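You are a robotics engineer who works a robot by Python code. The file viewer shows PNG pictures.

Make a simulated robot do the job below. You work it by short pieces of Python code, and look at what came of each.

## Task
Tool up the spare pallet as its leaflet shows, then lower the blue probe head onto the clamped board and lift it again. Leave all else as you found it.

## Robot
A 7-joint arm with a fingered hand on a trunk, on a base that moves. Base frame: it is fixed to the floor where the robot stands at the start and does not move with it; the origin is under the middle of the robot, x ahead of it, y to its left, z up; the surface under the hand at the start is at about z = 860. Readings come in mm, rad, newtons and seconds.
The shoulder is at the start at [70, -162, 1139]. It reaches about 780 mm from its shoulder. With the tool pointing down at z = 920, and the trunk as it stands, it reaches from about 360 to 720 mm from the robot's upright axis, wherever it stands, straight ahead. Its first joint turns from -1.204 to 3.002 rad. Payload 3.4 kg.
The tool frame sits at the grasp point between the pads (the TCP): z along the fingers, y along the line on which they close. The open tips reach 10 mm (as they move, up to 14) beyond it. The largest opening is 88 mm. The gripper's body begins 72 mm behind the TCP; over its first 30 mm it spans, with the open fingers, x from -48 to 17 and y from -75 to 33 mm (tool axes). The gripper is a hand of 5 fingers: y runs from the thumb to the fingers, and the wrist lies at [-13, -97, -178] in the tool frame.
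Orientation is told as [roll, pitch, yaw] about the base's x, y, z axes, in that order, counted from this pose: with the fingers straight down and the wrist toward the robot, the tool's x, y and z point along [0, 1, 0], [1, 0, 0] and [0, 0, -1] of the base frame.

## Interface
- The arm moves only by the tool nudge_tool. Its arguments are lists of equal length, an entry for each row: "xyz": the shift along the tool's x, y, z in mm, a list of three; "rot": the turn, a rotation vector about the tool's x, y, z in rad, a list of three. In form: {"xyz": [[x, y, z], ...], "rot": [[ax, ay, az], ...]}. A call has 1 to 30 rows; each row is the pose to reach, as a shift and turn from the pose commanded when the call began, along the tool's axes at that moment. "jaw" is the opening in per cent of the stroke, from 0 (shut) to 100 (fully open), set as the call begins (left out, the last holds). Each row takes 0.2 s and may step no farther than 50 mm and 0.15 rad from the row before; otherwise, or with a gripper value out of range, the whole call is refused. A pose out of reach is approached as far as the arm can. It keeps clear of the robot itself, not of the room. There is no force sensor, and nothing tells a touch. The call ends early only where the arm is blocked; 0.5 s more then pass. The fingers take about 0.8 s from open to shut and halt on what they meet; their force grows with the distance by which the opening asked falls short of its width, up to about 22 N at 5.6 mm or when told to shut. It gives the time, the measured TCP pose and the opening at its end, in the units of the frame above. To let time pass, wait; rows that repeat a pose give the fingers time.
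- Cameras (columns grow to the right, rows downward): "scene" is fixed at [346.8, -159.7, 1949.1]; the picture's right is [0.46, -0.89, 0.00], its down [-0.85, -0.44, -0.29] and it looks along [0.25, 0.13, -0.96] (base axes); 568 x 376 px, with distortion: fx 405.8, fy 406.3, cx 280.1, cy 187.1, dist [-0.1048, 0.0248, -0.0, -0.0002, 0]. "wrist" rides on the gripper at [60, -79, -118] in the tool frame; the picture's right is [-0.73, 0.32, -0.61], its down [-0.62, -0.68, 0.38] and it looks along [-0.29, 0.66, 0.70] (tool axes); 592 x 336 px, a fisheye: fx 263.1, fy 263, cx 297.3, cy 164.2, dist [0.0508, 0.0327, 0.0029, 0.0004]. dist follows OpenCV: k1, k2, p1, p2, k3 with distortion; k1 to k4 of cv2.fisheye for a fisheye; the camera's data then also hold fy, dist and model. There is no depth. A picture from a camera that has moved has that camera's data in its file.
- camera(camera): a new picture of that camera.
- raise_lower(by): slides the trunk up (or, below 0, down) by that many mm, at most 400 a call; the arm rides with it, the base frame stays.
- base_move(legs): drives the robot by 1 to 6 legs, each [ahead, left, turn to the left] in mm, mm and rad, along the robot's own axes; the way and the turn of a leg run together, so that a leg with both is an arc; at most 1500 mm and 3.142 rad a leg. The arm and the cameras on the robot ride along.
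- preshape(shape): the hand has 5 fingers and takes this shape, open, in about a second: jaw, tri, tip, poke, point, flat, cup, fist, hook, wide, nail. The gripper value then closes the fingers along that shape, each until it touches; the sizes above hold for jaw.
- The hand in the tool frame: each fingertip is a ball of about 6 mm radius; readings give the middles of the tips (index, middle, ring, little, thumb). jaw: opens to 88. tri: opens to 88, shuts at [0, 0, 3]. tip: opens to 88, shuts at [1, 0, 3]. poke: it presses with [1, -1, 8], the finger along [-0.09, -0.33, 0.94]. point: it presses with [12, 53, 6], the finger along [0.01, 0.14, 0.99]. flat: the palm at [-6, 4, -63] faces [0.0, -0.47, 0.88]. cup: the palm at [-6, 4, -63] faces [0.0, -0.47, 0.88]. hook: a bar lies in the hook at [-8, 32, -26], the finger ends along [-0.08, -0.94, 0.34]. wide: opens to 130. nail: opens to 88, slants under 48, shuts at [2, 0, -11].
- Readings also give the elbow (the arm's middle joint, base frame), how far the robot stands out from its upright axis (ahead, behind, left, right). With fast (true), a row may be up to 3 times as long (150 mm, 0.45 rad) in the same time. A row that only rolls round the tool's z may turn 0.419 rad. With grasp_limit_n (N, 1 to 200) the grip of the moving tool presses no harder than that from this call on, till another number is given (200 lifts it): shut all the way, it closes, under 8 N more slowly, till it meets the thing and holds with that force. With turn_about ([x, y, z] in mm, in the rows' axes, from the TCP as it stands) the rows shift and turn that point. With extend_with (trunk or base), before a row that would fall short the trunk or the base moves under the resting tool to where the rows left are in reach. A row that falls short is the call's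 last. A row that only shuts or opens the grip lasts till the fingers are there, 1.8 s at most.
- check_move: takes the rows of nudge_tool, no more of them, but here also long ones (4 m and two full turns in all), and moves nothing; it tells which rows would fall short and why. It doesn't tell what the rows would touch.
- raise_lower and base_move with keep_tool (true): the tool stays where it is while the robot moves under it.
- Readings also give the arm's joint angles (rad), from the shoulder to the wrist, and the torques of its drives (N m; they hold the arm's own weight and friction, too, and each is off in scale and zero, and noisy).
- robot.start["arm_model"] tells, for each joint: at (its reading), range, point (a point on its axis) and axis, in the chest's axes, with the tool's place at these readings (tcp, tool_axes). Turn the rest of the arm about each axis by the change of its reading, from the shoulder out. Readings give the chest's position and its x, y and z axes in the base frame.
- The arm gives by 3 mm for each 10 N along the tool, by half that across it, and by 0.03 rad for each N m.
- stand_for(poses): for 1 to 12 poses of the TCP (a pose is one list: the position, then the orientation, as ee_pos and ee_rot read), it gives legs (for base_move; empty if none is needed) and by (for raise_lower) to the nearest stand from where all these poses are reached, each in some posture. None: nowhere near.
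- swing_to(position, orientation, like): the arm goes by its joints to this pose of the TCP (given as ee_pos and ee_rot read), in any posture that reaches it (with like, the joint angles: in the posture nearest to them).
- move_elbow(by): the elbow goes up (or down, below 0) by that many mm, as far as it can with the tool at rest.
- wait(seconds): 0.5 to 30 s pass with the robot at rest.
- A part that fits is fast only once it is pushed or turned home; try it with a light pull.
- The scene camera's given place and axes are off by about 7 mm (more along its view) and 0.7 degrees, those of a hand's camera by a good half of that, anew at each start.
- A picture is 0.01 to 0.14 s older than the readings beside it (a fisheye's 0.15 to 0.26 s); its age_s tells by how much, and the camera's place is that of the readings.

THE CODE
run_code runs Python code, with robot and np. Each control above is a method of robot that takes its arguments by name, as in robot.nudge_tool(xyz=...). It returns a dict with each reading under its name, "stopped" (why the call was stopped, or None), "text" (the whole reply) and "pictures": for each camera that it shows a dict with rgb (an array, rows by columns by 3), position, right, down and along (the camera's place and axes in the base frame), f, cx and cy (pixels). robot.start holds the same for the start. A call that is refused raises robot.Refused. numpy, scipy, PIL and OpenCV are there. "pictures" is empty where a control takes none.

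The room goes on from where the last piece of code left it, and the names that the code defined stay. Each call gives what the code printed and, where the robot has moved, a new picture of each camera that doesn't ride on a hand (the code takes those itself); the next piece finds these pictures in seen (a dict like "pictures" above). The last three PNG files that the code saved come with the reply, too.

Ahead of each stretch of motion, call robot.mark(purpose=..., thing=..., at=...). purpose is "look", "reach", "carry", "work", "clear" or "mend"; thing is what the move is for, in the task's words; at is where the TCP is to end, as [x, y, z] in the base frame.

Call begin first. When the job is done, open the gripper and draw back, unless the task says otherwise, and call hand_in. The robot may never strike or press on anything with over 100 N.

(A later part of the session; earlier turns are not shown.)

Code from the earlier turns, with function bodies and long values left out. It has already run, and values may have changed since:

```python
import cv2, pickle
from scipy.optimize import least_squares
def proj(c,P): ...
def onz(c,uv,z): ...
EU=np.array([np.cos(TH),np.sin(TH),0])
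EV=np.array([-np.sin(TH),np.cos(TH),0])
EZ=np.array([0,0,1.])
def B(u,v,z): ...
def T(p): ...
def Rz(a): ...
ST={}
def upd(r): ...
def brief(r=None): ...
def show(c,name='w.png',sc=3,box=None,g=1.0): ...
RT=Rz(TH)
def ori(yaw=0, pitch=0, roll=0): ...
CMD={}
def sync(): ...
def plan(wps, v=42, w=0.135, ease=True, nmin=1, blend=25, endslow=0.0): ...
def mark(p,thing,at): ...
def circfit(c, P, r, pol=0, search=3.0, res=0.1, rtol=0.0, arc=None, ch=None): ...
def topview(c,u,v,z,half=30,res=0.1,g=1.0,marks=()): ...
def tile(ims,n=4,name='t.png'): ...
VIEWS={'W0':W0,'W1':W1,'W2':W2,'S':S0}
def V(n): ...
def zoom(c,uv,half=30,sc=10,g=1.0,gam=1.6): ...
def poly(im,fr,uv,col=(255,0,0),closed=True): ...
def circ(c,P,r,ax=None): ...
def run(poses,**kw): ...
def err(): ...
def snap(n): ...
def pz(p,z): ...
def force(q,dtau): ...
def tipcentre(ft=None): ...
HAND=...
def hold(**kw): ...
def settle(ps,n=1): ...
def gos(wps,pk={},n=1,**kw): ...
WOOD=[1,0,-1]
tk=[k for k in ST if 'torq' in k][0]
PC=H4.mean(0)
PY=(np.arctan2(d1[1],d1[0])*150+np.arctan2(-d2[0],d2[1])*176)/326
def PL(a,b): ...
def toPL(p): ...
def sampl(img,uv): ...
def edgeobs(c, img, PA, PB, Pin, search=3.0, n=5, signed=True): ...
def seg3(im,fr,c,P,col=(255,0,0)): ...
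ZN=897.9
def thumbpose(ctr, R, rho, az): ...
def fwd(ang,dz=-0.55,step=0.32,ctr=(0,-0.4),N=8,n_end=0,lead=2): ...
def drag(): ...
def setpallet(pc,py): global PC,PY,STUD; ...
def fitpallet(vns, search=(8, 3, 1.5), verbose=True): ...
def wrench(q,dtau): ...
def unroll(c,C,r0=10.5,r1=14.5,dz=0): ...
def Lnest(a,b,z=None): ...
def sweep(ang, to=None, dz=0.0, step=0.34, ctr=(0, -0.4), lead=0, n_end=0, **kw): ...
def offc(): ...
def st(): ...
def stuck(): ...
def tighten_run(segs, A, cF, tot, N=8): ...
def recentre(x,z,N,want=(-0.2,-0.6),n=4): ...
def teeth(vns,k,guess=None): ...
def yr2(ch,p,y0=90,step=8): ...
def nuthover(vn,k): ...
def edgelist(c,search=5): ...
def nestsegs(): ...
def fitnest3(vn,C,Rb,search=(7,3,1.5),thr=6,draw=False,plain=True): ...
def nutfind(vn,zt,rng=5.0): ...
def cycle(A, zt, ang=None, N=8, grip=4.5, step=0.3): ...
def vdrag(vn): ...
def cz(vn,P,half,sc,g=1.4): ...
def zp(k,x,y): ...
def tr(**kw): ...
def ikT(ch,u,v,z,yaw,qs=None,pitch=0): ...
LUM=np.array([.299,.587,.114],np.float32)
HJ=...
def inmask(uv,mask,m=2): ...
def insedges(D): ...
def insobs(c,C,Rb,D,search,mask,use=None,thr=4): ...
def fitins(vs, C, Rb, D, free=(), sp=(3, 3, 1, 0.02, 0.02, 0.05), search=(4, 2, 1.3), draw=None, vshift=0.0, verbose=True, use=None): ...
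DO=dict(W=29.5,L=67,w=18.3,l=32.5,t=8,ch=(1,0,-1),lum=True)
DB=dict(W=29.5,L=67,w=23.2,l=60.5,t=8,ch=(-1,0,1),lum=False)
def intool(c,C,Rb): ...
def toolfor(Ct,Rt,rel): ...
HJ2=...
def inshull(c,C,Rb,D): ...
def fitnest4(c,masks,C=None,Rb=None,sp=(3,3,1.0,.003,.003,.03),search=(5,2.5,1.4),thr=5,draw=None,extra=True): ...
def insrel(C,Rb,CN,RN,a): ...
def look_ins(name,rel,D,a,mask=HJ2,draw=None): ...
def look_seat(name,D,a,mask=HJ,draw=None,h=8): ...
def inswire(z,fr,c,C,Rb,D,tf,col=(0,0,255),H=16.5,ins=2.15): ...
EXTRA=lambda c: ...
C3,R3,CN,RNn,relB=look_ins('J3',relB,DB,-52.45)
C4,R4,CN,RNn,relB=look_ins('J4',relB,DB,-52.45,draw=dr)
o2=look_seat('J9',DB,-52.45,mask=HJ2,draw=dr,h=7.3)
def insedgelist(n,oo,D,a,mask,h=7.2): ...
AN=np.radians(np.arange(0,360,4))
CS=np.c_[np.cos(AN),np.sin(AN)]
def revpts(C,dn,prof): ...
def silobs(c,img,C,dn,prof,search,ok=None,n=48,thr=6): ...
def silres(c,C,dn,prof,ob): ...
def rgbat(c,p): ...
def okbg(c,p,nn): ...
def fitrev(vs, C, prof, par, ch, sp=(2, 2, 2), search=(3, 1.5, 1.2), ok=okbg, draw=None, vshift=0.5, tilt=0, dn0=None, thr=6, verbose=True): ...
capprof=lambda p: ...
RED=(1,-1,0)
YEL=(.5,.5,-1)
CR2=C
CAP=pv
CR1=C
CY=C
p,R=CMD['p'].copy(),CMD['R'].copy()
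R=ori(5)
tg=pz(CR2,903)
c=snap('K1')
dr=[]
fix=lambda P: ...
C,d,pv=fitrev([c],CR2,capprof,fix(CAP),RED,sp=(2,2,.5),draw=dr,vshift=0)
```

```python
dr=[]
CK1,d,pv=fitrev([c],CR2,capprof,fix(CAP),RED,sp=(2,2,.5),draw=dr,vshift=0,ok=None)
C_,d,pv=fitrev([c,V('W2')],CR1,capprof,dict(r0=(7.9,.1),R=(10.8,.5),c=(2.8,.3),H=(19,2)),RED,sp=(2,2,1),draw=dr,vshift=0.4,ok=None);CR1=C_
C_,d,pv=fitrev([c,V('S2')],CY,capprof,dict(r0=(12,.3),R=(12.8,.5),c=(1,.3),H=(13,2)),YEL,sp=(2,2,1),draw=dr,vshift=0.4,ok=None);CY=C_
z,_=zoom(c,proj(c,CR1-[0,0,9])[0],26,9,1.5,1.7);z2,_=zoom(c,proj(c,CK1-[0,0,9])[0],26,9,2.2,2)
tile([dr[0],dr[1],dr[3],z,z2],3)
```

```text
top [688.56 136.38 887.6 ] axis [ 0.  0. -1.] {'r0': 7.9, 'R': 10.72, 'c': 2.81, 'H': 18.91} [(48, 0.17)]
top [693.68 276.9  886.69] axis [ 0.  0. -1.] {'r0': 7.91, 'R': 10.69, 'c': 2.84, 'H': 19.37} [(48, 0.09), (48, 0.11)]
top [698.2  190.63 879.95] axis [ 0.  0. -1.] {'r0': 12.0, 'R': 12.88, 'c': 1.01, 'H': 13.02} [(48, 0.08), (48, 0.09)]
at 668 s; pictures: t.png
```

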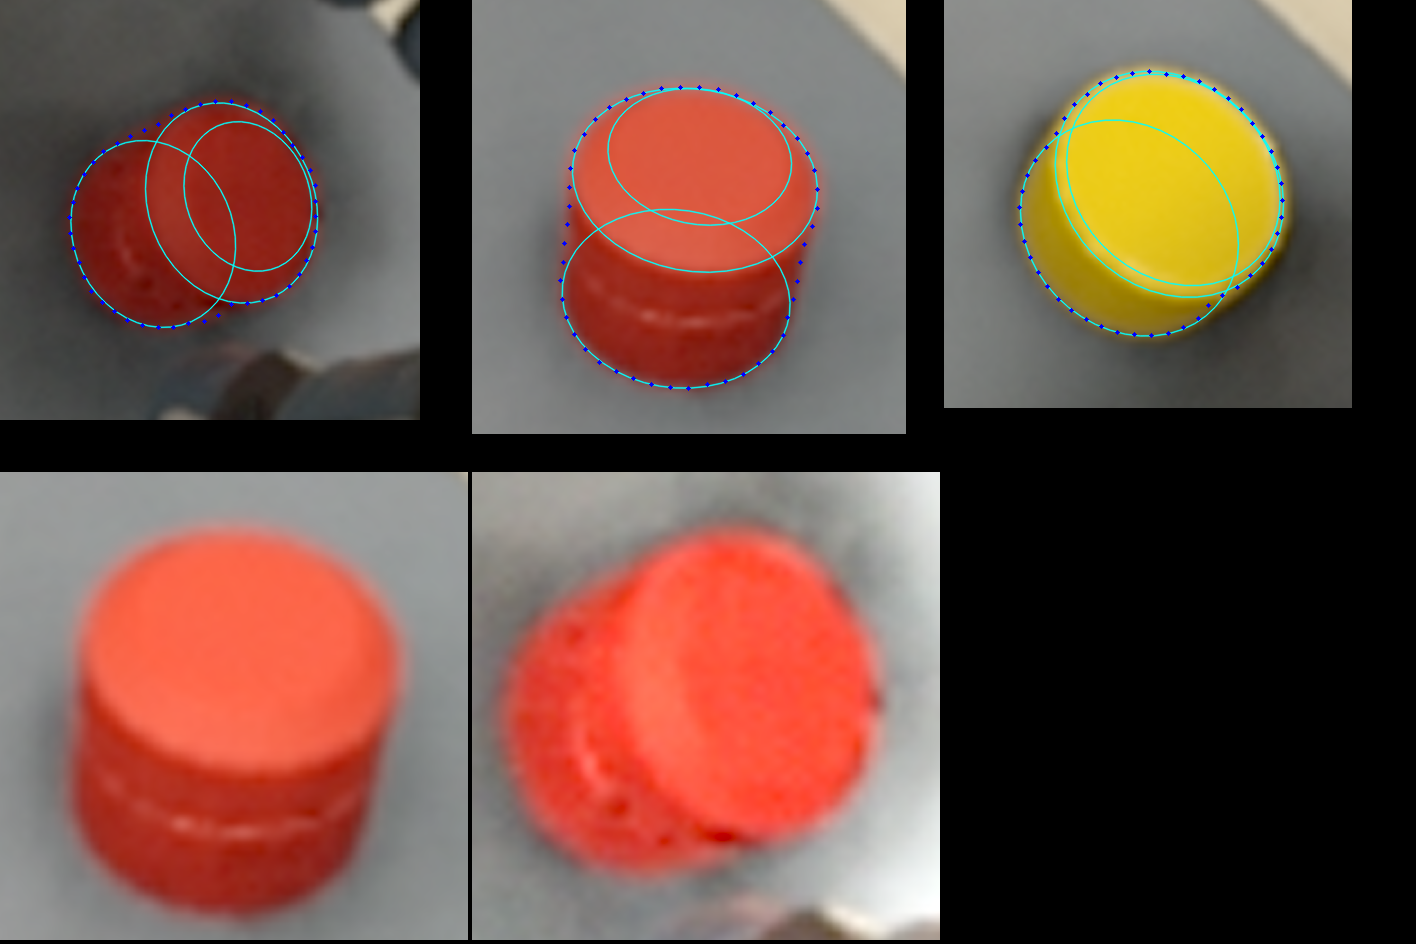

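```python
CAP=dict(r0=7.9,R=10.72,c=2.83,H=19.2)
tg=B(689.1+1.5,136.4+1.0,883.5)
mark('reach','red cap',tg)
run(settle(plan([(tg,CMD['R'])],v=9,w=0.1),1));print(T(ST['ee_pos']))
hold(jaw=0,grasp_limit_n=7);brief();print(tipcentre(),ST['fingertips'])
c=snap('K2');dr=[]
def okheld(c,p,nn):
    return not any(np.linalg.norm(p-q)<r for q,r in c['_tips'])
def prep(c):
    ft=np.array(c['fingertips'])[[0,1,4]];P=c['tp']+ft@c['tR'].T;P2=c['tp']+(ft+[[0,3,-8],[0,3,-8],[0,-7,-6]])@c['tR'].T
    c['_tips']=[(proj(c,x)[0],7.2*263/np.linalg.norm(x-c['position'])) for x in np.r_[P,P2]];return c
CK2,d2,_=fitrev([prep(c)],CK1,capprof,fix(CAP),RED,sp=(2,2,.5),draw=dr,vshift=0,ok=okheld,tilt=0.02)
print(c['tR'].T@(CK2-c['tp']));tile(dr,1)
```

```text
[688.41 136.58 881.8 ]
t 671.0 T [688.34 136.7  881.8 ] rpyT [0.11 0.29 4.6 ] w 17.5 stop None q [ 1.34  0.23 -1.89  1.39  0.7  -1.    1.49] chest [ 123.39  102.35 1245.8 ]
(array([0.61, 0.25]), np.float64(15.252029430288117)) [[7.0, 14.1, 2.7], [-8.2, 12.7, 2.8], [-21.8, -6.0, -49.4], [-30.3, -7.1, -55.5], [0.4, -15.0, 1.5]]
top [688.12 137.42 887.72] axis [-0.01 -0.   -1.  ] {'r0': 7.9, 'R': 10.72, 'c': 2.83, 'H': 19.2} [(21, 0.14)]
[ 1.44 -0.48 -5.65]
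at 671 s; pictures: scene, t.png
```

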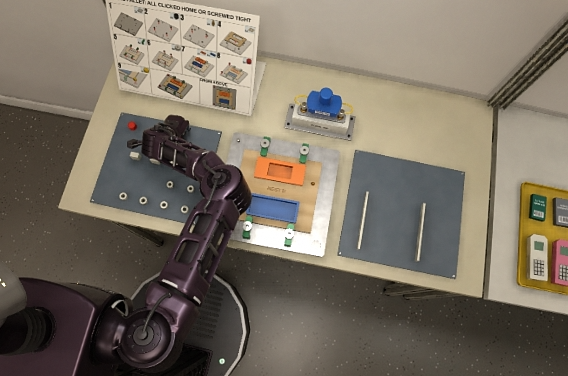

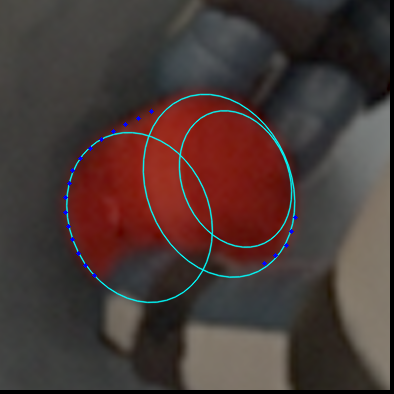

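```python
c=V('K1');fitrev([c],pz(CR2,886.7),capprof,dict(r0=(7.9,.01),R=(10.8,.5),c=(2.83,.01),H=(19.4,1)),RED,sp=(2,2,.02),vshift=0,ok=None)
c=prep(V('K2'));CK2,d2,CAPh=fitrev([c],pz(CK1,886.6),capprof,dict(r0=(7.9,.01),R=(10.85,.3),c=(2.83,.01),H=(19.4,.3)),RED,sp=(2,2,.02),vshift=0,ok=okheld,tilt=0.005)
relC=c['tR'].T@(CK2-c['tp']);print(relC)
ZP=876.87
def pegobs(c,P,r,search,h=5):
    img=c['rgbf']@LUM;v=c['position']-P;a0=np.arctan2(v@EV,v@EU)
    an=a0+np.radians(np.arange(-80,81,16));out=[]
    pts=[(P+r*(np.cos(a)*EU+np.sin(a)*EV),np.cos(a)*EU+np.sin(a)*EV) for a in an]
    for s in(1,-1):
        D=np.cos(a0+s*np.pi/2)*EU+np.sin(a0+s*np.pi/2)*EV
        pts+=[(P+r*D+EZ*z,D) for z in np.arange(1,h+.1,1.3)]
    for Q,D in pts:
        m=proj(c,Q)[0];t=proj(c,Q+0.3*np.cross(EZ,D))[0]-m if abs(Q[2]-P[2])<.01 else proj(c,Q+0.3*EZ)[0]-m
        t/=np.linalg.norm(t);nn=np.array([t[1],-t[0]])
        if nn@(proj(c,Q+0.3*D)[0]-m)<0: nn=-nn
        if not(3<m[0]<589 and 3<m[1]<333): continue
        offs=np.arange(-search-1,search+1.001,0.1);v_=sampl(img,(m+offs[:,None]*nn)[:,None,:]).ravel()
        g=v_[20:]-v_[:-20];i=g.argmax()
        if 0<i<len(g)-1 and g[i]>3: out.append((m+offs[10+i]*nn,nn))
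    return out
def pegfit(c,P,r=4.0,sr=0.05,search=(3,1.5,1.2),h=5,draw=None,ok=None):
    P0=P;x=np.zeros(3)
    for s in search:
        ob=pegobs(c,P0+x[0]*EU+x[1]*EV,r+x[2],s,h)
        if ok: ob=[o for o in ob if ok(o[0])]
        def res(x): return np.r_[silres(c,P0+x[0]*EU+x[1]*EV+8*EZ,-EZ,[(r+x[2],0),(r+x[2],8)],ob)/0.3,x[:2]/3,x[2]/sr]
        r_=least_squares(res,x,loss='soft_l1');x=r_.x
    P=P0+x[0]*EU+x[1]*EV
    if draw is not None:
        z,fr=zoom(c,proj(c,P+4*EZ)[0],16,14,1.3,1.7)
        for dz in(0,8.5): poly(z,fr,circ(c,P+dz*EZ,r+x[2]),(0,255,255))
        for p,n in ob: cv2.circle(z,tuple(((p-fr[:2])*fr[2]).astype(int)),2,(255,0,0),-1)
        draw.append(z)
    return P,r+x[2],len(ob),float(np.median(np.abs(r_.fun[:len(ob)]))*.3)
def nestmasks(c,hand): return [hand,inshull(c,Lnest(52.45,0)+[0,0,7],RT@Rz(PY),DO),inshull(c,Lnest(-52.45,0)+[0,0,7],RT@Rz(PY),DB)]
dr=[]
for n,locs in[('K0',[(127.3,135.8),(-127.3,135.8)]),('I6',[(127.3,135.8)]),('I7',[(127.3,135.8)]),('J8',[(127.3,135.8),(-127.3,135.8)]),('I0',[(-127.3,135.8)])]:
    c=V(n);CN,RN=fitnest4(c,nestmasks(c,HJ) if n!='I0' else [HAND])
    for a,b in locs:
        P,r,k,med=pegfit(c,CN+RN@[a,b+0.7,ZP-ZN],sr=0.3,draw=dr);print('  ',n,(RN.T@(P-CN)-[0,.7,0]).round(2),round(r,2),k,round(med,2))
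tile(dr,4)
```

```text
top [689.21 135.97 886.7 ] axis [ 0.  0. -1.] {'r0': 7.9, 'R': 10.83, 'c': 2.83, 'H': 19.26} [(48, 0.16)]
top [689.   136.85 886.6 ] axis [-0. -0. -1.] {'r0': 7.9, 'R': 10.87, 'c': 2.83, 'H': 19.48} [(21, 0.23)]
[ 0.8   0.36 -4.54]
nest [ 592.5  -180.9   898.27] rpy [-0.14  0.06  2.34] n 22 med 0.06 sd [0.17 0.07 0.23] [0.11 0.17 0.07]
   K0 [128.84 133.93 -21.03] 3.93 19 0.07
   K0 [-127.47  134.64  -21.03] 4.06 19 0.11
nest [ 592.33 -180.52  898.03] rpy [ 0.09 -0.05  2.28] n 16 med 0.08 sd [0.41 0.21 0.3 ] [0.16 0.17 0.12]
   I6 [129.02 134.   -21.03] 3.88 19 0.12
nest [ 592.16 -181.52  898.6 ] rpy [ 0.01 -0.03  2.2 ] n 15 med 0.02 sd [0.43 0.19 0.29] [0.15 0.17 0.11]
   I7 [128.72 134.05 -21.03] 3.8 19 0.09
nest [ 591.82 -181.29  898.76] rpy [-0.05  0.05  2.15] n 22 med 0.06 sd [0.14 0.13 0.15] [0.14 0.12 0.07]
   J8 [128.36 133.94 -21.03] 3.87 19 0.12
   J8 [-126.87  134.38  -21.03] 4.06 14 0.1
nest [ 591.56 -180.54  897.75] rpy [-0.06 -0.08  1.94] n 23 med 0.13 sd [0.23 0.18 0.32] [0.17 0.15 0.12]
   I0 [-126.93  134.36  -21.03] 4.17 19 0.17
at 671 s; pictures: t.png
```

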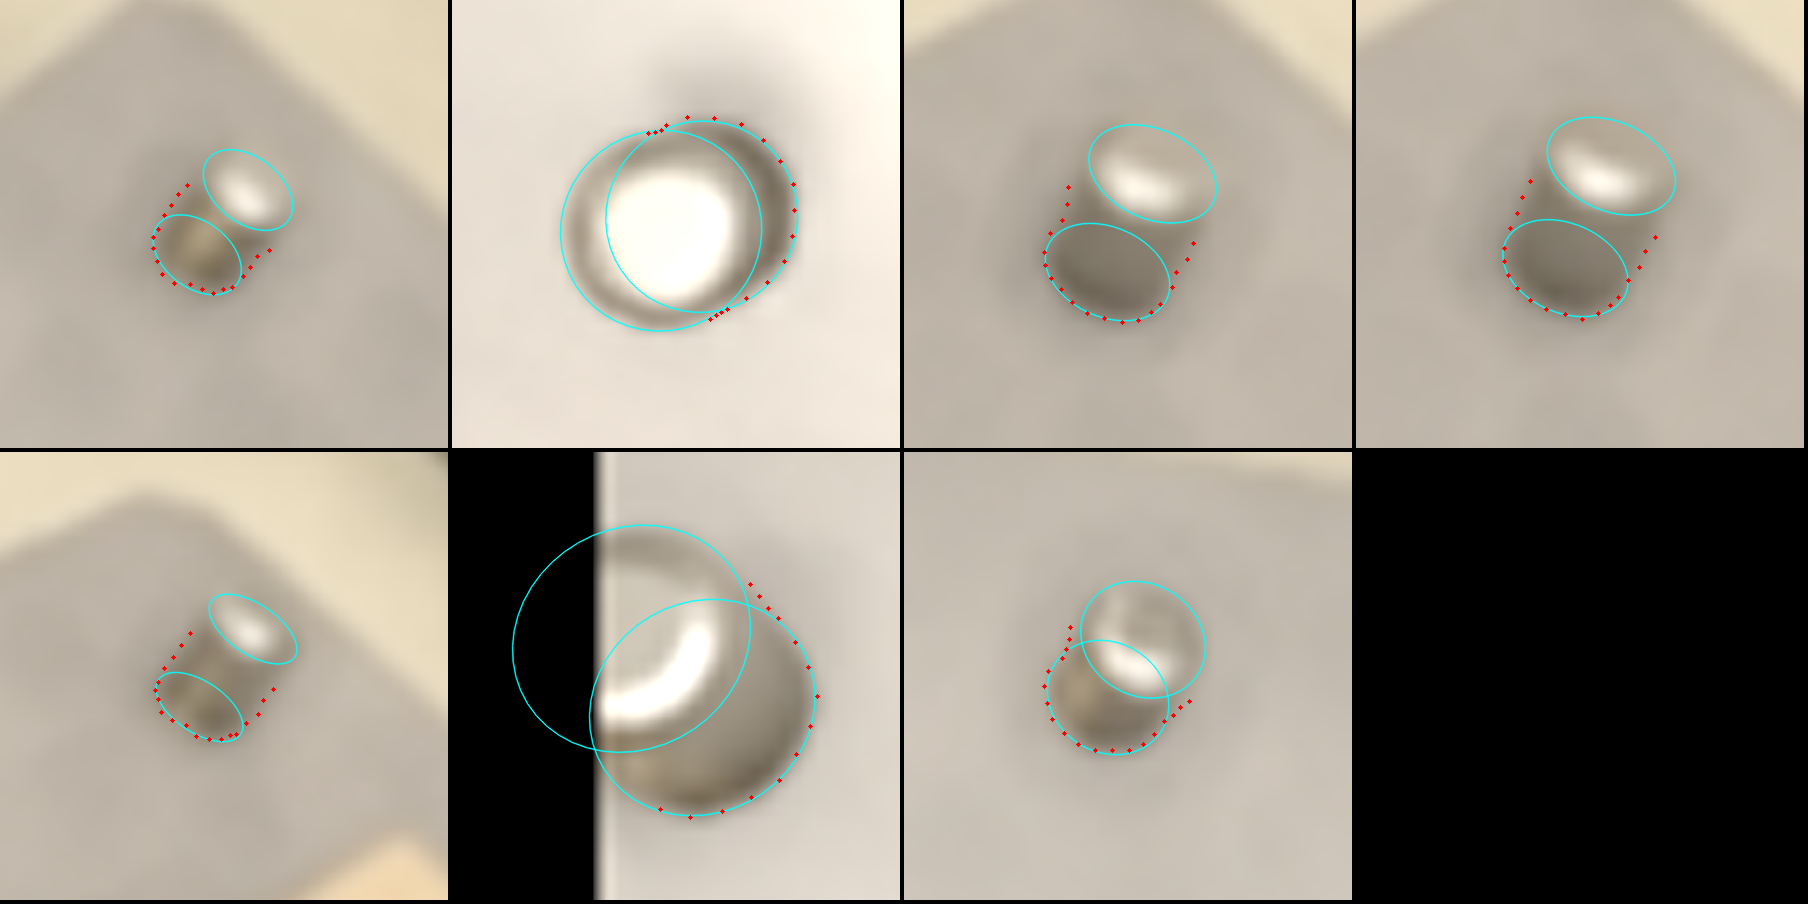

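```python
setpallet((592.25,-180.3),np.radians(2.2))
PEGF=B(*PL(128.5,134.0),ZP);PEGN=B(*PL(-127.1,134.4),ZP);print(T(PEGF),T(PEGN))
CAPh=dict(r0=7.9,R=10.85,c=2.83,H=19.4)
p,R=CMD['p'].copy(),CMD['R'].copy()
ph=PEGF+[0,0,9+4+19.4]-R@relC+B(1,0.5,0)
mark('carry','red cap',ph-[0,0,13])
gos([(pz(p,918),R),(pz(ph,925),R),(ph,R)],pk=dict(v=36,endslow=1.5,blend=18),n=2)
c=snap('K3');show(c,'a.png',2);brief();print(err(),tipcentre())
def look_cap(n,PEG,rel,draw=None,h=2.5,reg=True):
    c=prep(V(n));dz=0
    if reg:
        CN,RN=fitnest4(c,nestmasks(c,HAND),sp=(1.5,1.5,.8,.002,.002,.004));dz=(CN+RN@(RT@Rz(PY)).T@(PEG-Lnest(0,0)))[2]-ZP
    C,d,_=fitrev([c],c['tp']+c['tR']@rel,capprof,fix(CAPh),RED,sp=(2,2,.3),draw=draw,vshift=0,ok=okheld,tilt=0.03)
    hull=cv2.convexHull(proj(c,revpts(C,d,capprof(CAPh))).astype(np.float32))[:,0]
    P,r,k,med=pegfit(c,PEG+[0,0,dz],h=h,draw=draw,ok=lambda p:not inmask(p,hull,1.5) and okheld(c,p,None))
    Bt=C+d*CAPh['H'];print('rel',c['tR'].T@(C-c['tp']),'dz',round(dz,2),'peg',T(P),k,round(med,2),'cap bottom - peg base',T(Bt-P))
    return C,d,P
dr=[];C,d,P=look_cap('K3',PEGF,relC,dr);tile(dr,2)
```

```text
[715.51 -41.47 876.87] [460.08 -50.88 876.87]
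t 673.5 T [712.83 -42.34 903.9 ] rpyT [0.23 0.29 4.6 ] w 15.9 stop None q [ 1.41  0.66 -1.91  1.49  0.8  -0.77  1.21] chest [ 121.36  100.93 1248.2 ]
(array([-3.39, -0.55, -0.83]), array([ 0.2 ,  0.3 , -0.41])) (array([0.62, 0.13]), np.float64(15.360283213093588))
nest [ 591.69 -181.02  897.83] rpy [-0.    0.    2.22] n 1 med 0.02 sd [0.5  1.5  0.79] [0.11 0.11 0.23]
top [712.99 -42.16 907.62] axis [-0.01 -0.01 -1.  ] {'r0': 7.9, 'R': 10.85, 'c': 2.83, 'H': 19.4} [(20, 0.09)]
Traceback (most recent call last):
  File "code236", line 16, in look_cap
    P,r,k,med=pegfit(c,PEG+[0,0,dz],h=h,draw=draw,ok=lambda p:not inmask(p,hull,1.5) and okheld(c,p,None))
              ~~~~~~^^^^^^^^^^^^^^^^^^^^^^^^^^^^^^^^^^^^^^^^^^^^^^^^^^^^^^^^^^^^^^^^^^^^^^^^^^^^^^^^^^^^^^
  File "code235", line 28, in pegfit
    r_=least_squares(res,x,loss='soft_l1');x=r_.x
  File "code235", line 27, in res
    def res(x): return np.r_[silres(c,P0+x[0]*EU+x[1]*EV+8*EZ,-EZ,[(r+x[2],0),(r+x[2],8)],ob)/0.3,x[:2]/3,x[2]/sr]
                             ~~~~~~^^^^^^^^^^^^^^^^^^^^^^^^^^^^^^^^^^^^^^^^^^^^^^^^^^^^^^^^^^
  File "code230", line 23, in silres
    return (P*N).sum(1)-(uv@N.T).max(0)
           ~~~~~~~~~^^^
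numpy.exceptions.AxisError: axis 1 is out of bounds for array of dimension 1
at 674 s; pictures: scene, a.png
```

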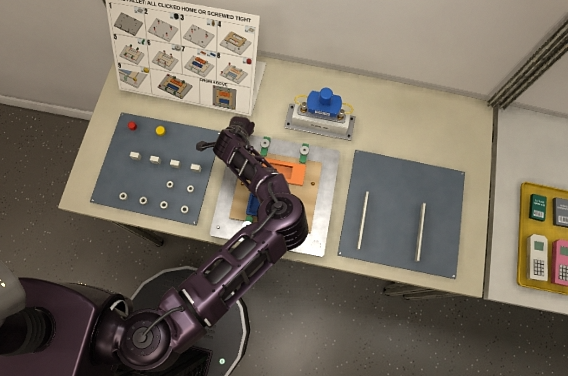

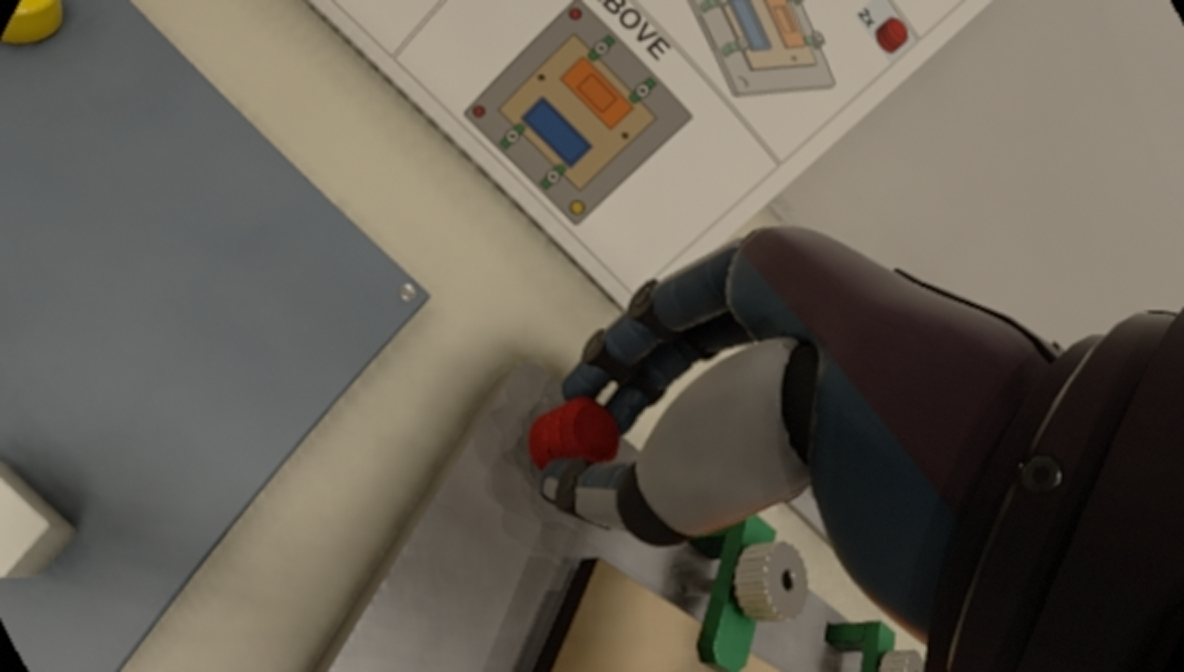

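```python
def regcam(c,CN,RN):
    # move the camera so that the fitted nest lands on the nominal nest
    M=(RT@Rz(PY))@RN.T;o=dict(c);f=lambda p:Lnest(0,0)+M@(p-CN)
    o['position']=f(c['position']);o['tp']=f(c['tp']);o['tR']=M@c['tR']
    for k in('right','down','along'): o[k]=M@c[k]
    return o
RC={}
for n in['K0','I6','I7','J8','I3','I4']:
    c=V(n);CN,RN=fitnest4(c,nestmasks(c,HJ) if n not in('I3','I4') else [HJ2,inshull(c,*(dict(I3=(C3,R3),I4=(C4,R4))[n] if 0 else (Lnest(52.45,0)+[0,0,20],RT@Rz(PY))),DO)]);RC[n]=regcam(c,CN,RN)
c=V('K3');S_=onz(c,[[204,146]],867.5)[0];print(T(S_))
ims=[]
for n in['K0','I6','I7','I3','I4']:
    P,r,s=circfit(RC[n],S_,3.4,-1,2.5);print(n,T(P),round(s,2));ims.append(topview(RC[n],*T(P),10,0.08,1.2,[(*T(P)[:2],3.4)]))
P,r,s=circfit(c,S_,3.4,-1,2.5);print('K3',T(P));ims.append(topview(c,*T(P),10,0.08,1.2,[(*T(P)[:2],3.4)]))
tile(ims,6,'a.png')
z,fr=zoom(c,(290,260),70,7,1.8,2.0)
seg3(z,fr,c,[Lnest(0,110),Lnest(100,110),Lnest(100,60)],(0,0,255))
for dz in(0,9): poly(z,fr,circ(c,PEGF+[0,0,dz],4),(0,255,255))
poly(z,fr,circ(c,B(*PL(116.5,55),921.3),3.3),(0,255,255))
tile([z],1,'b.png')
```

```text
nest [ 592.53 -180.94  898.18] rpy [-0.14  0.05  2.35] n 22 med 0.05 sd [0.17 0.07 0.23] [0.11 0.16 0.07]
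nest [ 592.33 -180.52  898.05] rpy [ 0.1  -0.03  2.26] n 16 med 0.04 sd [0.39 0.21 0.3 ] [0.16 0.16 0.11]
nest [ 592.16 -181.52  898.6 ] rpy [ 0.01 -0.03  2.19] n 15 med 0.05 sd [0.43 0.19 0.29] [0.15 0.17 0.11]
nest [ 591.79 -181.3   898.74] rpy [-0.03  0.04  2.13] n 22 med 0.05 sd [0.14 0.13 0.15] [0.14 0.12 0.07]
nest [ 592.8  -179.77  896.71] rpy [-0.27 -0.14  2.06] n 18 med 0.07 sd [0.11 0.11 0.24] [0.11 0.17 0.08]
nest [ 592.81 -180.66  898.06] rpy [-0.34 -0.11  2.06] n 17 med 0.07 sd [0.14 0.16 0.27] [0.11 0.17 0.11]
[731.    23.96 867.5 ]
K0 [731.71  22.99 867.5 ] 0.47
I6 [731.31  22.92 867.5 ] 0.88
I7 [731.09  23.24 867.5 ] 0.7
I3 [731.18  24.51 867.5 ] 0.95
I4 [731.5  24.2 867.5] 0.86
K3 [730.94  24.34 867.5 ]
at 674 s; pictures: a.png, b.png
```

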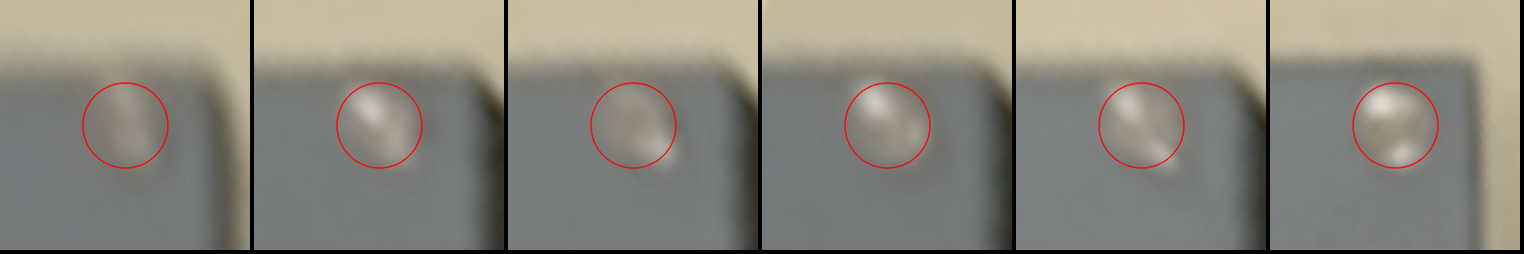

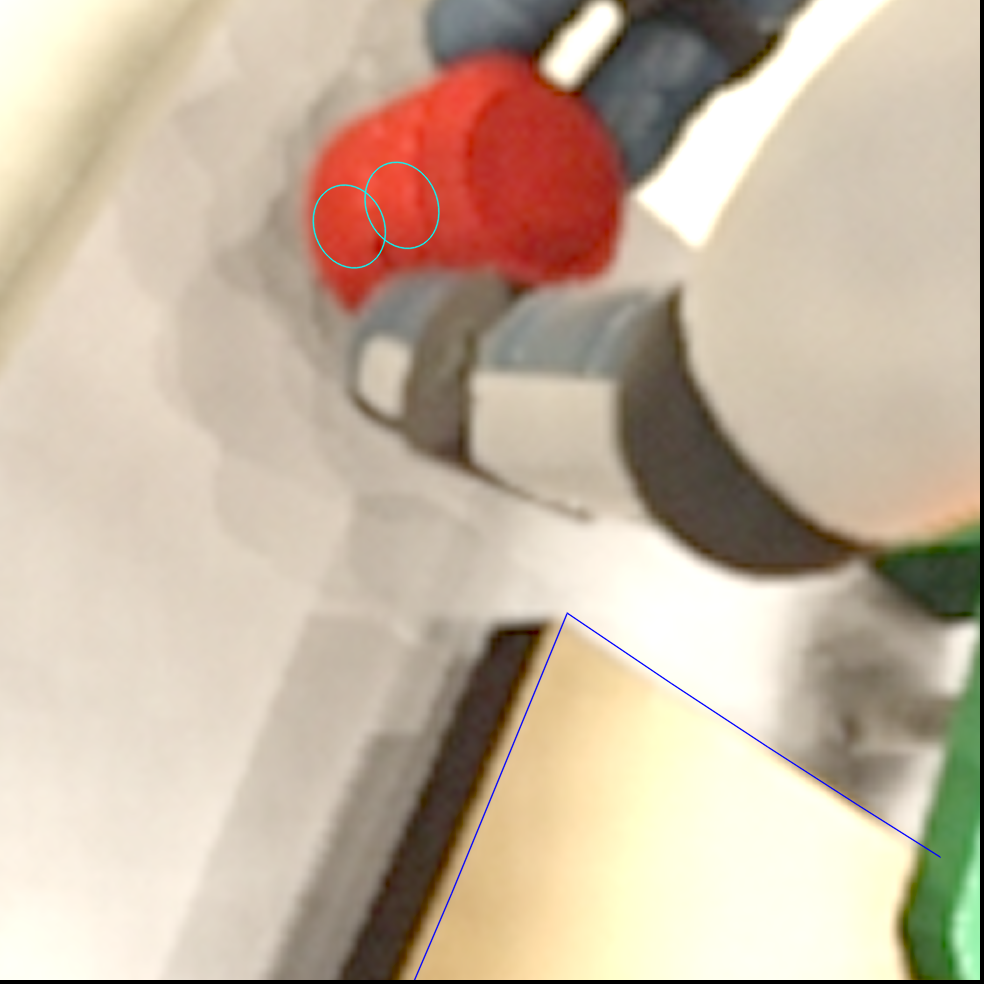

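```python
c=V('K3');Y=c['rgbf']@LUM;W_=c['rgbf']@np.array(WOOD,np.float32)
o1=edgeobs(c,Y,Lnest(62,110),Lnest(97,110),Lnest(80,105),4,6);o2_=edgeobs(c,W_,Lnest(100,72),Lnest(100,106),Lnest(95,90),4,6)
bl=np.array([toPL(T(p)) for p in onz(c,np.array([x[0] for x in o1]),ZN)]);af=np.array([toPL(T(p)) for p in onz(c,np.array([x[0] for x in o2_]),ZN)])
print(bl[:,1]+0.7-110,af[:,0]-100)
d_=np.array([np.median(af[:,0])-100,np.median(bl[:,1])+0.7-110]);PG=PEGF+B(*d_,0);print(T(PG))
Bt=B(712.99,-42.16,907.62)+B(-0.01,-0.01,-1)*19.4
p=CMD['p']+(PG+[0,0,13.5]-Bt);print(T(p-CMD['p']))
run(settle([(p,CMD['R'])],2))
c=snap('K4');brief();print(err())
z,fr=zoom(c,(290,260),70,7,1.8,2.0)
seg3(z,fr,c,[Lnest(0,110),Lnest(100,110),Lnest(100,60)],(0,0,255))
tile([z],1,'b.png')
```

```text
[1.   0.89 0.91 0.93 1.08] [-0.69 -0.61 -0.6  -0.66 -0.78 -0.96]
[714.84 -40.54 876.87]
[2.04 1.81 2.15]
t 674.2 T [714.5  -41.13 904.2 ] rpyT [0.11 0.29 4.48] w 15.9 stop None q [ 1.41  0.65 -1.91  1.49  0.81 -0.77  1.2 ] chest [ 121.38  101.03 1248.1 ]
(array([-3.76, -1.15, -2.68]), array([ 0.09,  0.29, -0.52]))
at 674 s; pictures: scene, b.png
```

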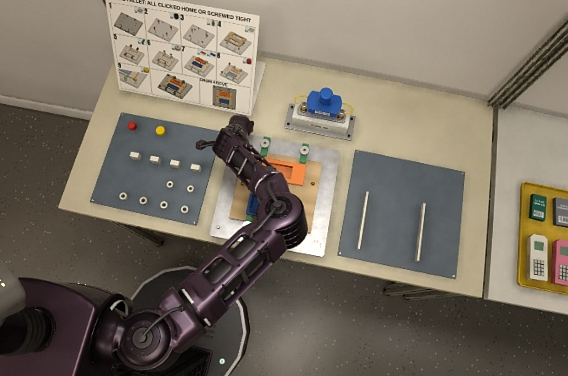

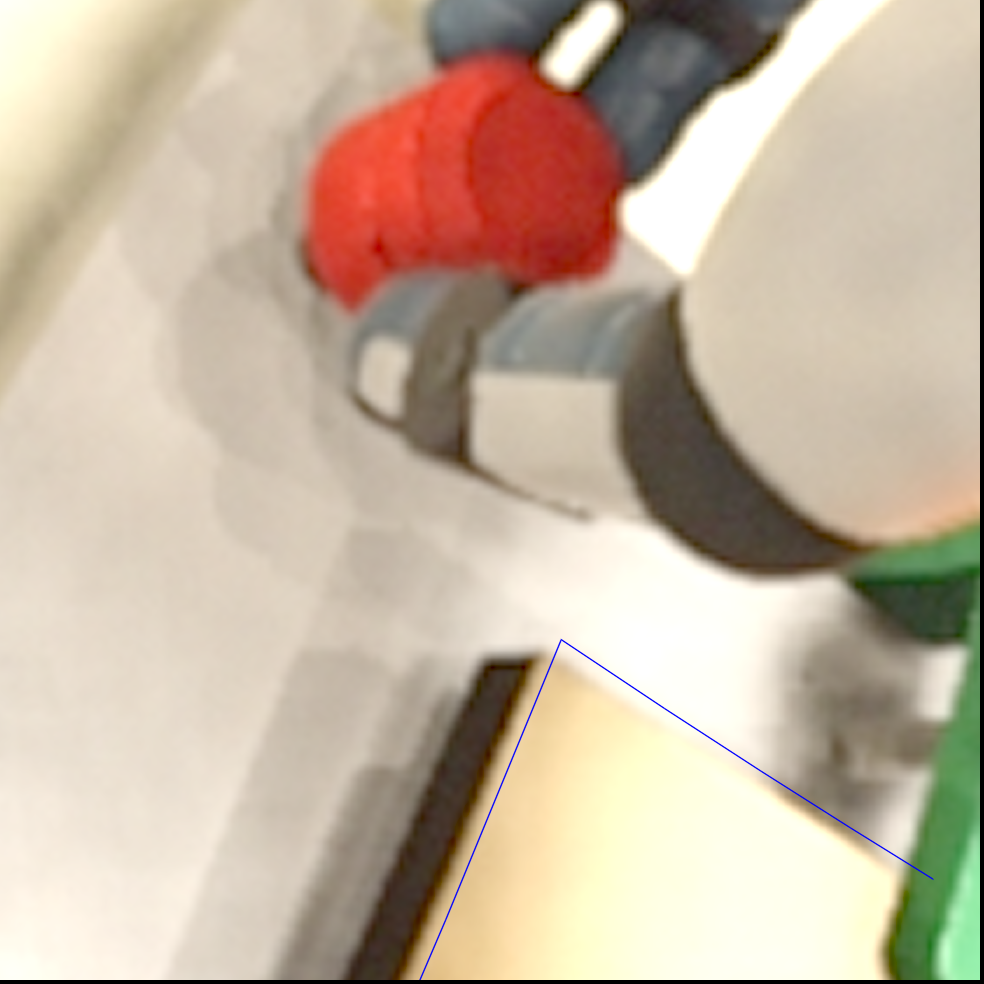

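```python
tq0=np.array(ST[tk]);p,R=CMD['p']+B(0.1,0,0),CMD['R']
run(settle([(pz(p,z),R) for z in(904.5,902.5,900.5,898.5,896,893.5)],2))
brief();print(err(),force(ST['joint angles'],np.array(ST[tk])-tq0),tipcentre())
c=prep(snap('K5'));dr=[]
C,d,_=fitrev([c],c['tp']+c['tR']@relC,capprof,fix(CAPh),RED,sp=(2,2,1),draw=dr,vshift=0,ok=okheld,tilt=0.05);print(c['tR'].T@(C-c['tp']))
z,fr=zoom(c,(290,260),70,7,1.8,2.0)
seg3(z,fr,c,[Lnest(0,110),Lnest(100,110),Lnest(100,60)],(0,0,255))
tile([z,dr[0]],2,'b.png')
```

```text
t 675.9 T [715.33 -40.73 893.8 ] rpyT [0.11 0.17 4.6 ] w 15.8 stop None q [ 1.38  0.64 -1.9   1.46  0.79 -0.75  1.21] chest [ 121.07  101.01 1248.2 ]
(array([-3.03, -0.75,  0.3 ]), array([ 0.1 ,  0.18, -0.41])) [0.95 0.1  0.88] (array([ 0.  , -0.05]), np.float64(15.158393148601606))
top [715.69 -41.25 898.48] axis [-0.   -0.02 -1.  ] {'r0': 7.9, 'R': 10.85, 'c': 2.83, 'H': 19.4} [(20, 0.1)]
[ 0.48  0.42 -4.5 ]
at 676 s; pictures: scene, b.png
```

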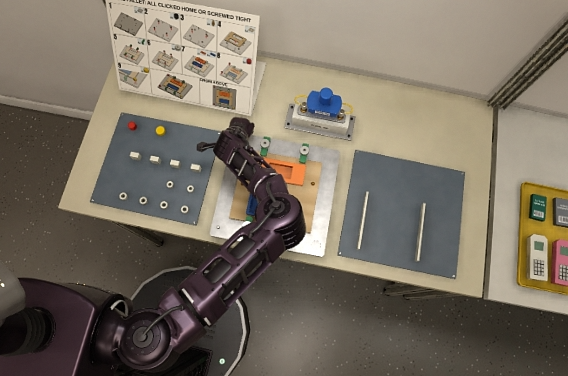

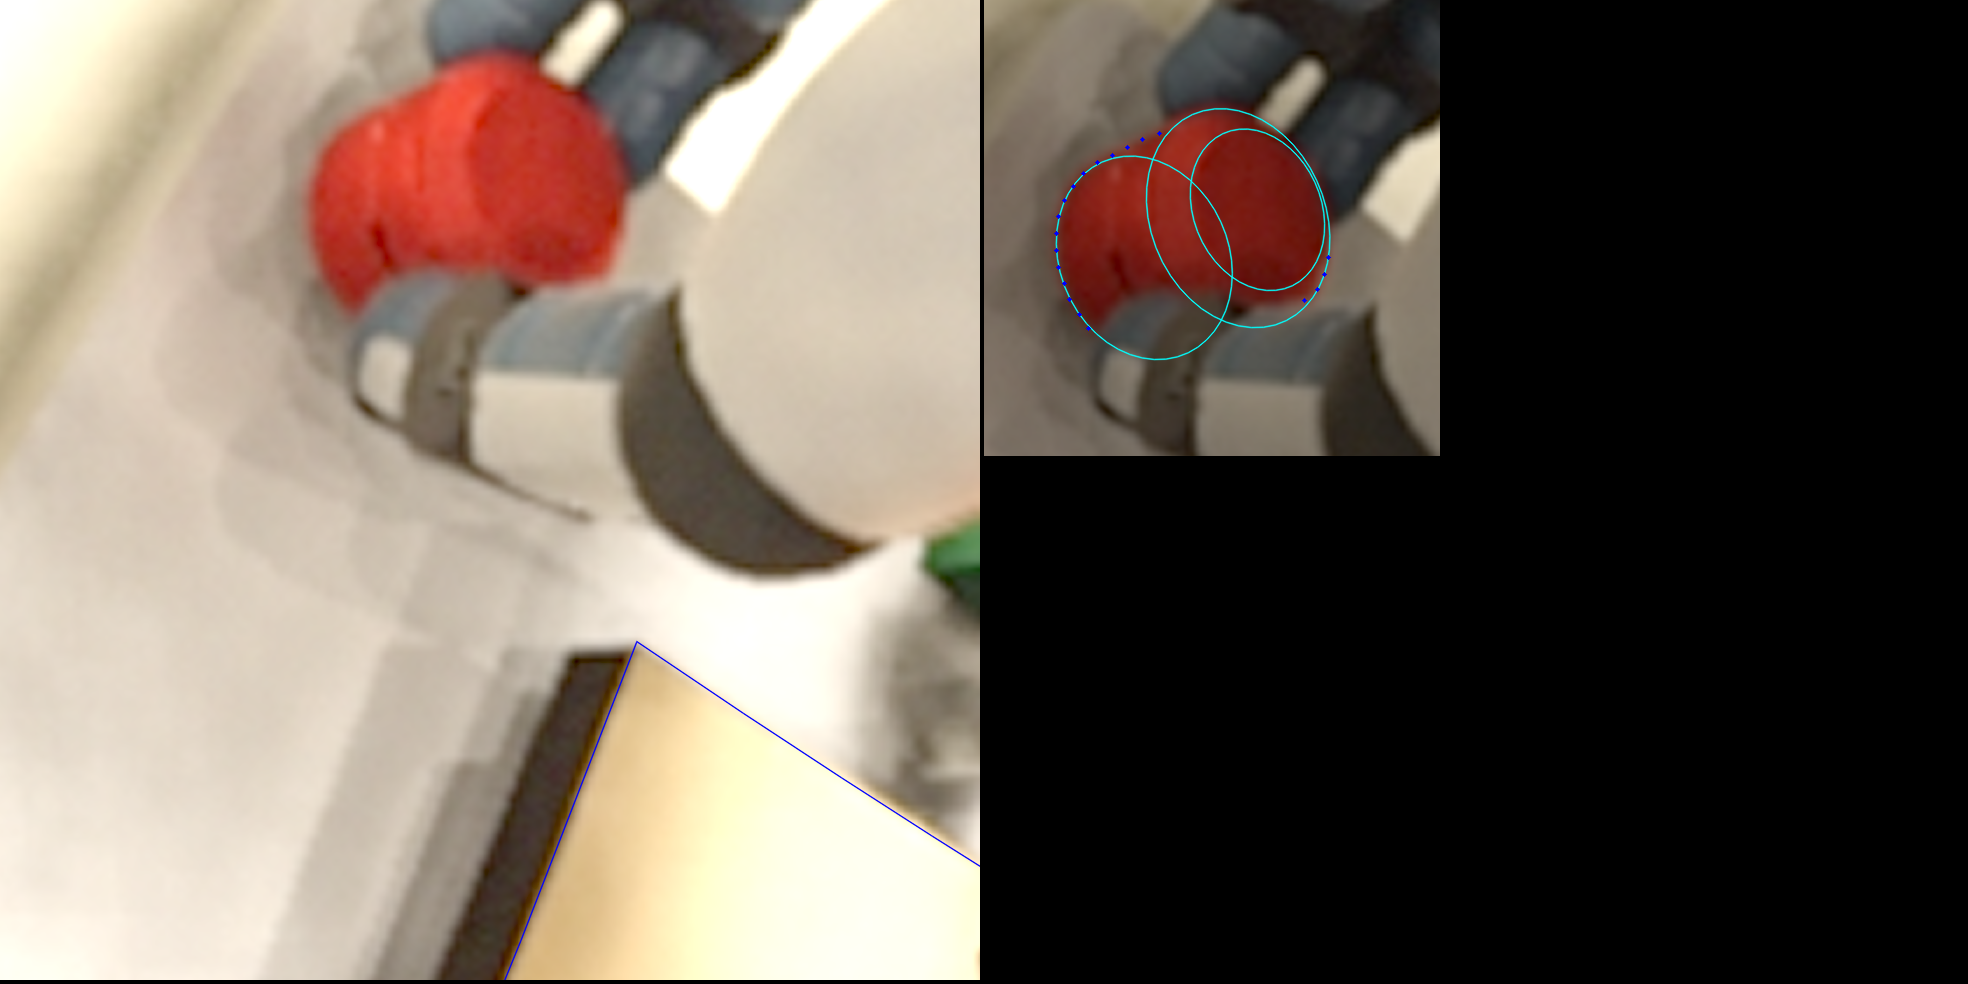

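```python
mark('work','red cap',pz(p,890))
tq0=np.array(ST[tk])
run(settle([(pz(p,z),R) for z in(891,888.5)],2))
brief();print(err(),force(ST['joint angles'],np.array(ST[tk])-tq0),tipcentre())
c=prep(snap('K6'));dr=[]
C,d,_=fitrev([c],c['tp']+c['tR']@relC,capprof,fix(CAPh),RED,sp=(2,2,2),draw=dr,vshift=0,ok=okheld,tilt=0.03);print(c['tR'].T@(C-c['tp']))
z,fr=zoom(c,(290,260),70,6,1.8,2.0)
seg3(z,fr,c,[Lnest(0,110),Lnest(100,110),Lnest(100,60)],(0,0,255))
poly(z,fr,circ(c,PEGF,10.85),(0,255,255))
tile([z,dr[0]],2,'b.png')
```

```text
t 676.8 T [715.82 -42.   891.4 ] rpyT [0.34 0.11 4.6 ] w 16.2 stop None q [ 1.38  0.64 -1.9   1.45  0.78 -0.74  1.21] chest [ 120.09  100.44 1247.2 ]
(array([-2.54, -2.02,  2.9 ]), array([ 0.33,  0.14, -0.41])) [ 0.17 -0.21  5.43] (array([0.41, 0.12]), np.float64(14.822988378965736))
top [715.83 -41.34 896.43] axis [-0.01 -0.01 -1.  ] {'r0': 7.9, 'R': 10.85, 'c': 2.83, 'H': 19.4} [(21, 0.1)]
[ 0.47  0.53 -4.8 ]
at 677 s; pictures: scene, b.png
```

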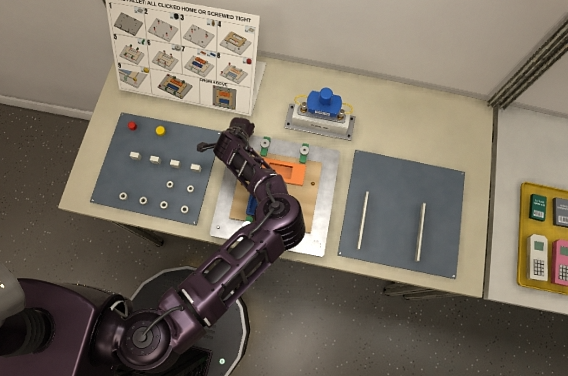

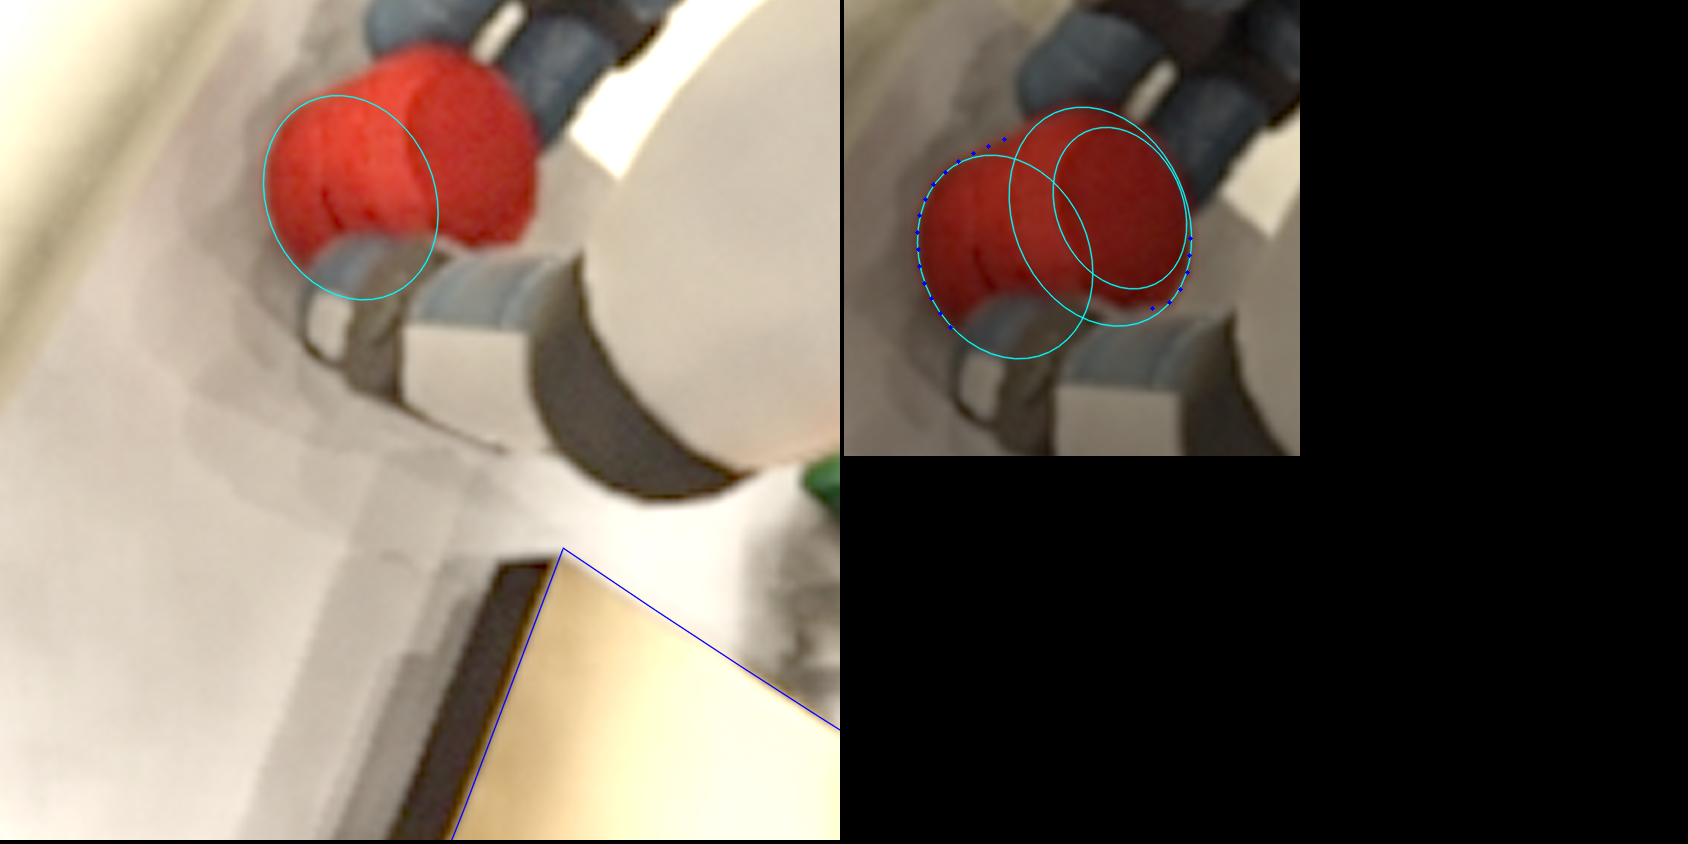

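```python
run(settle([(pz(p,z),R) for z in(893,897)],2))
brief();print(err(),force(ST['joint angles'],np.array(ST[tk])-tq0),tipcentre())
c=prep(snap('K7'));dr=[]
C,d,_=fitrev([c],c['tp']+c['tR']@relC,capprof,fix(CAPh),RED,sp=(2,2,2),draw=dr,vshift=0,ok=okheld,tilt=0.03);print(c['tR'].T@(C-c['tp']))
z,fr=zoom(c,(290,260),70,6,1.8,2.0)
seg3(z,fr,c,[Lnest(0,110),Lnest(100,110),Lnest(100,60)],(0,0,255))
poly(z,fr,circ(c,PEGF,10.85),(0,255,255))
tile([z,dr[0]],2,'b.png')
```

```text
t 677.7 T [716.62 -42.11 892.8 ] rpyT [0.23 0.29 4.54] w 15.8 stop None q [ 1.38  0.64 -1.9   1.46  0.78 -0.76  1.21] chest [ 122.13  100.72 1249.2 ]
(array([-1.74, -2.13, -4.2 ]), array([ 0.2 ,  0.3 , -0.46])) [-0.86 -1.71 -5.11] (array([0.41, 0.12]), np.float64(14.822988378965736))
top [716.06 -40.91 896.61] axis [-0.01 -0.02 -1.  ] {'r0': 7.9, 'R': 10.85, 'c': 2.83, 'H': 19.4} [(22, 0.14)]
[ 0.69  0.41 -3.55]
at 678 s; pictures: scene, b.png
```

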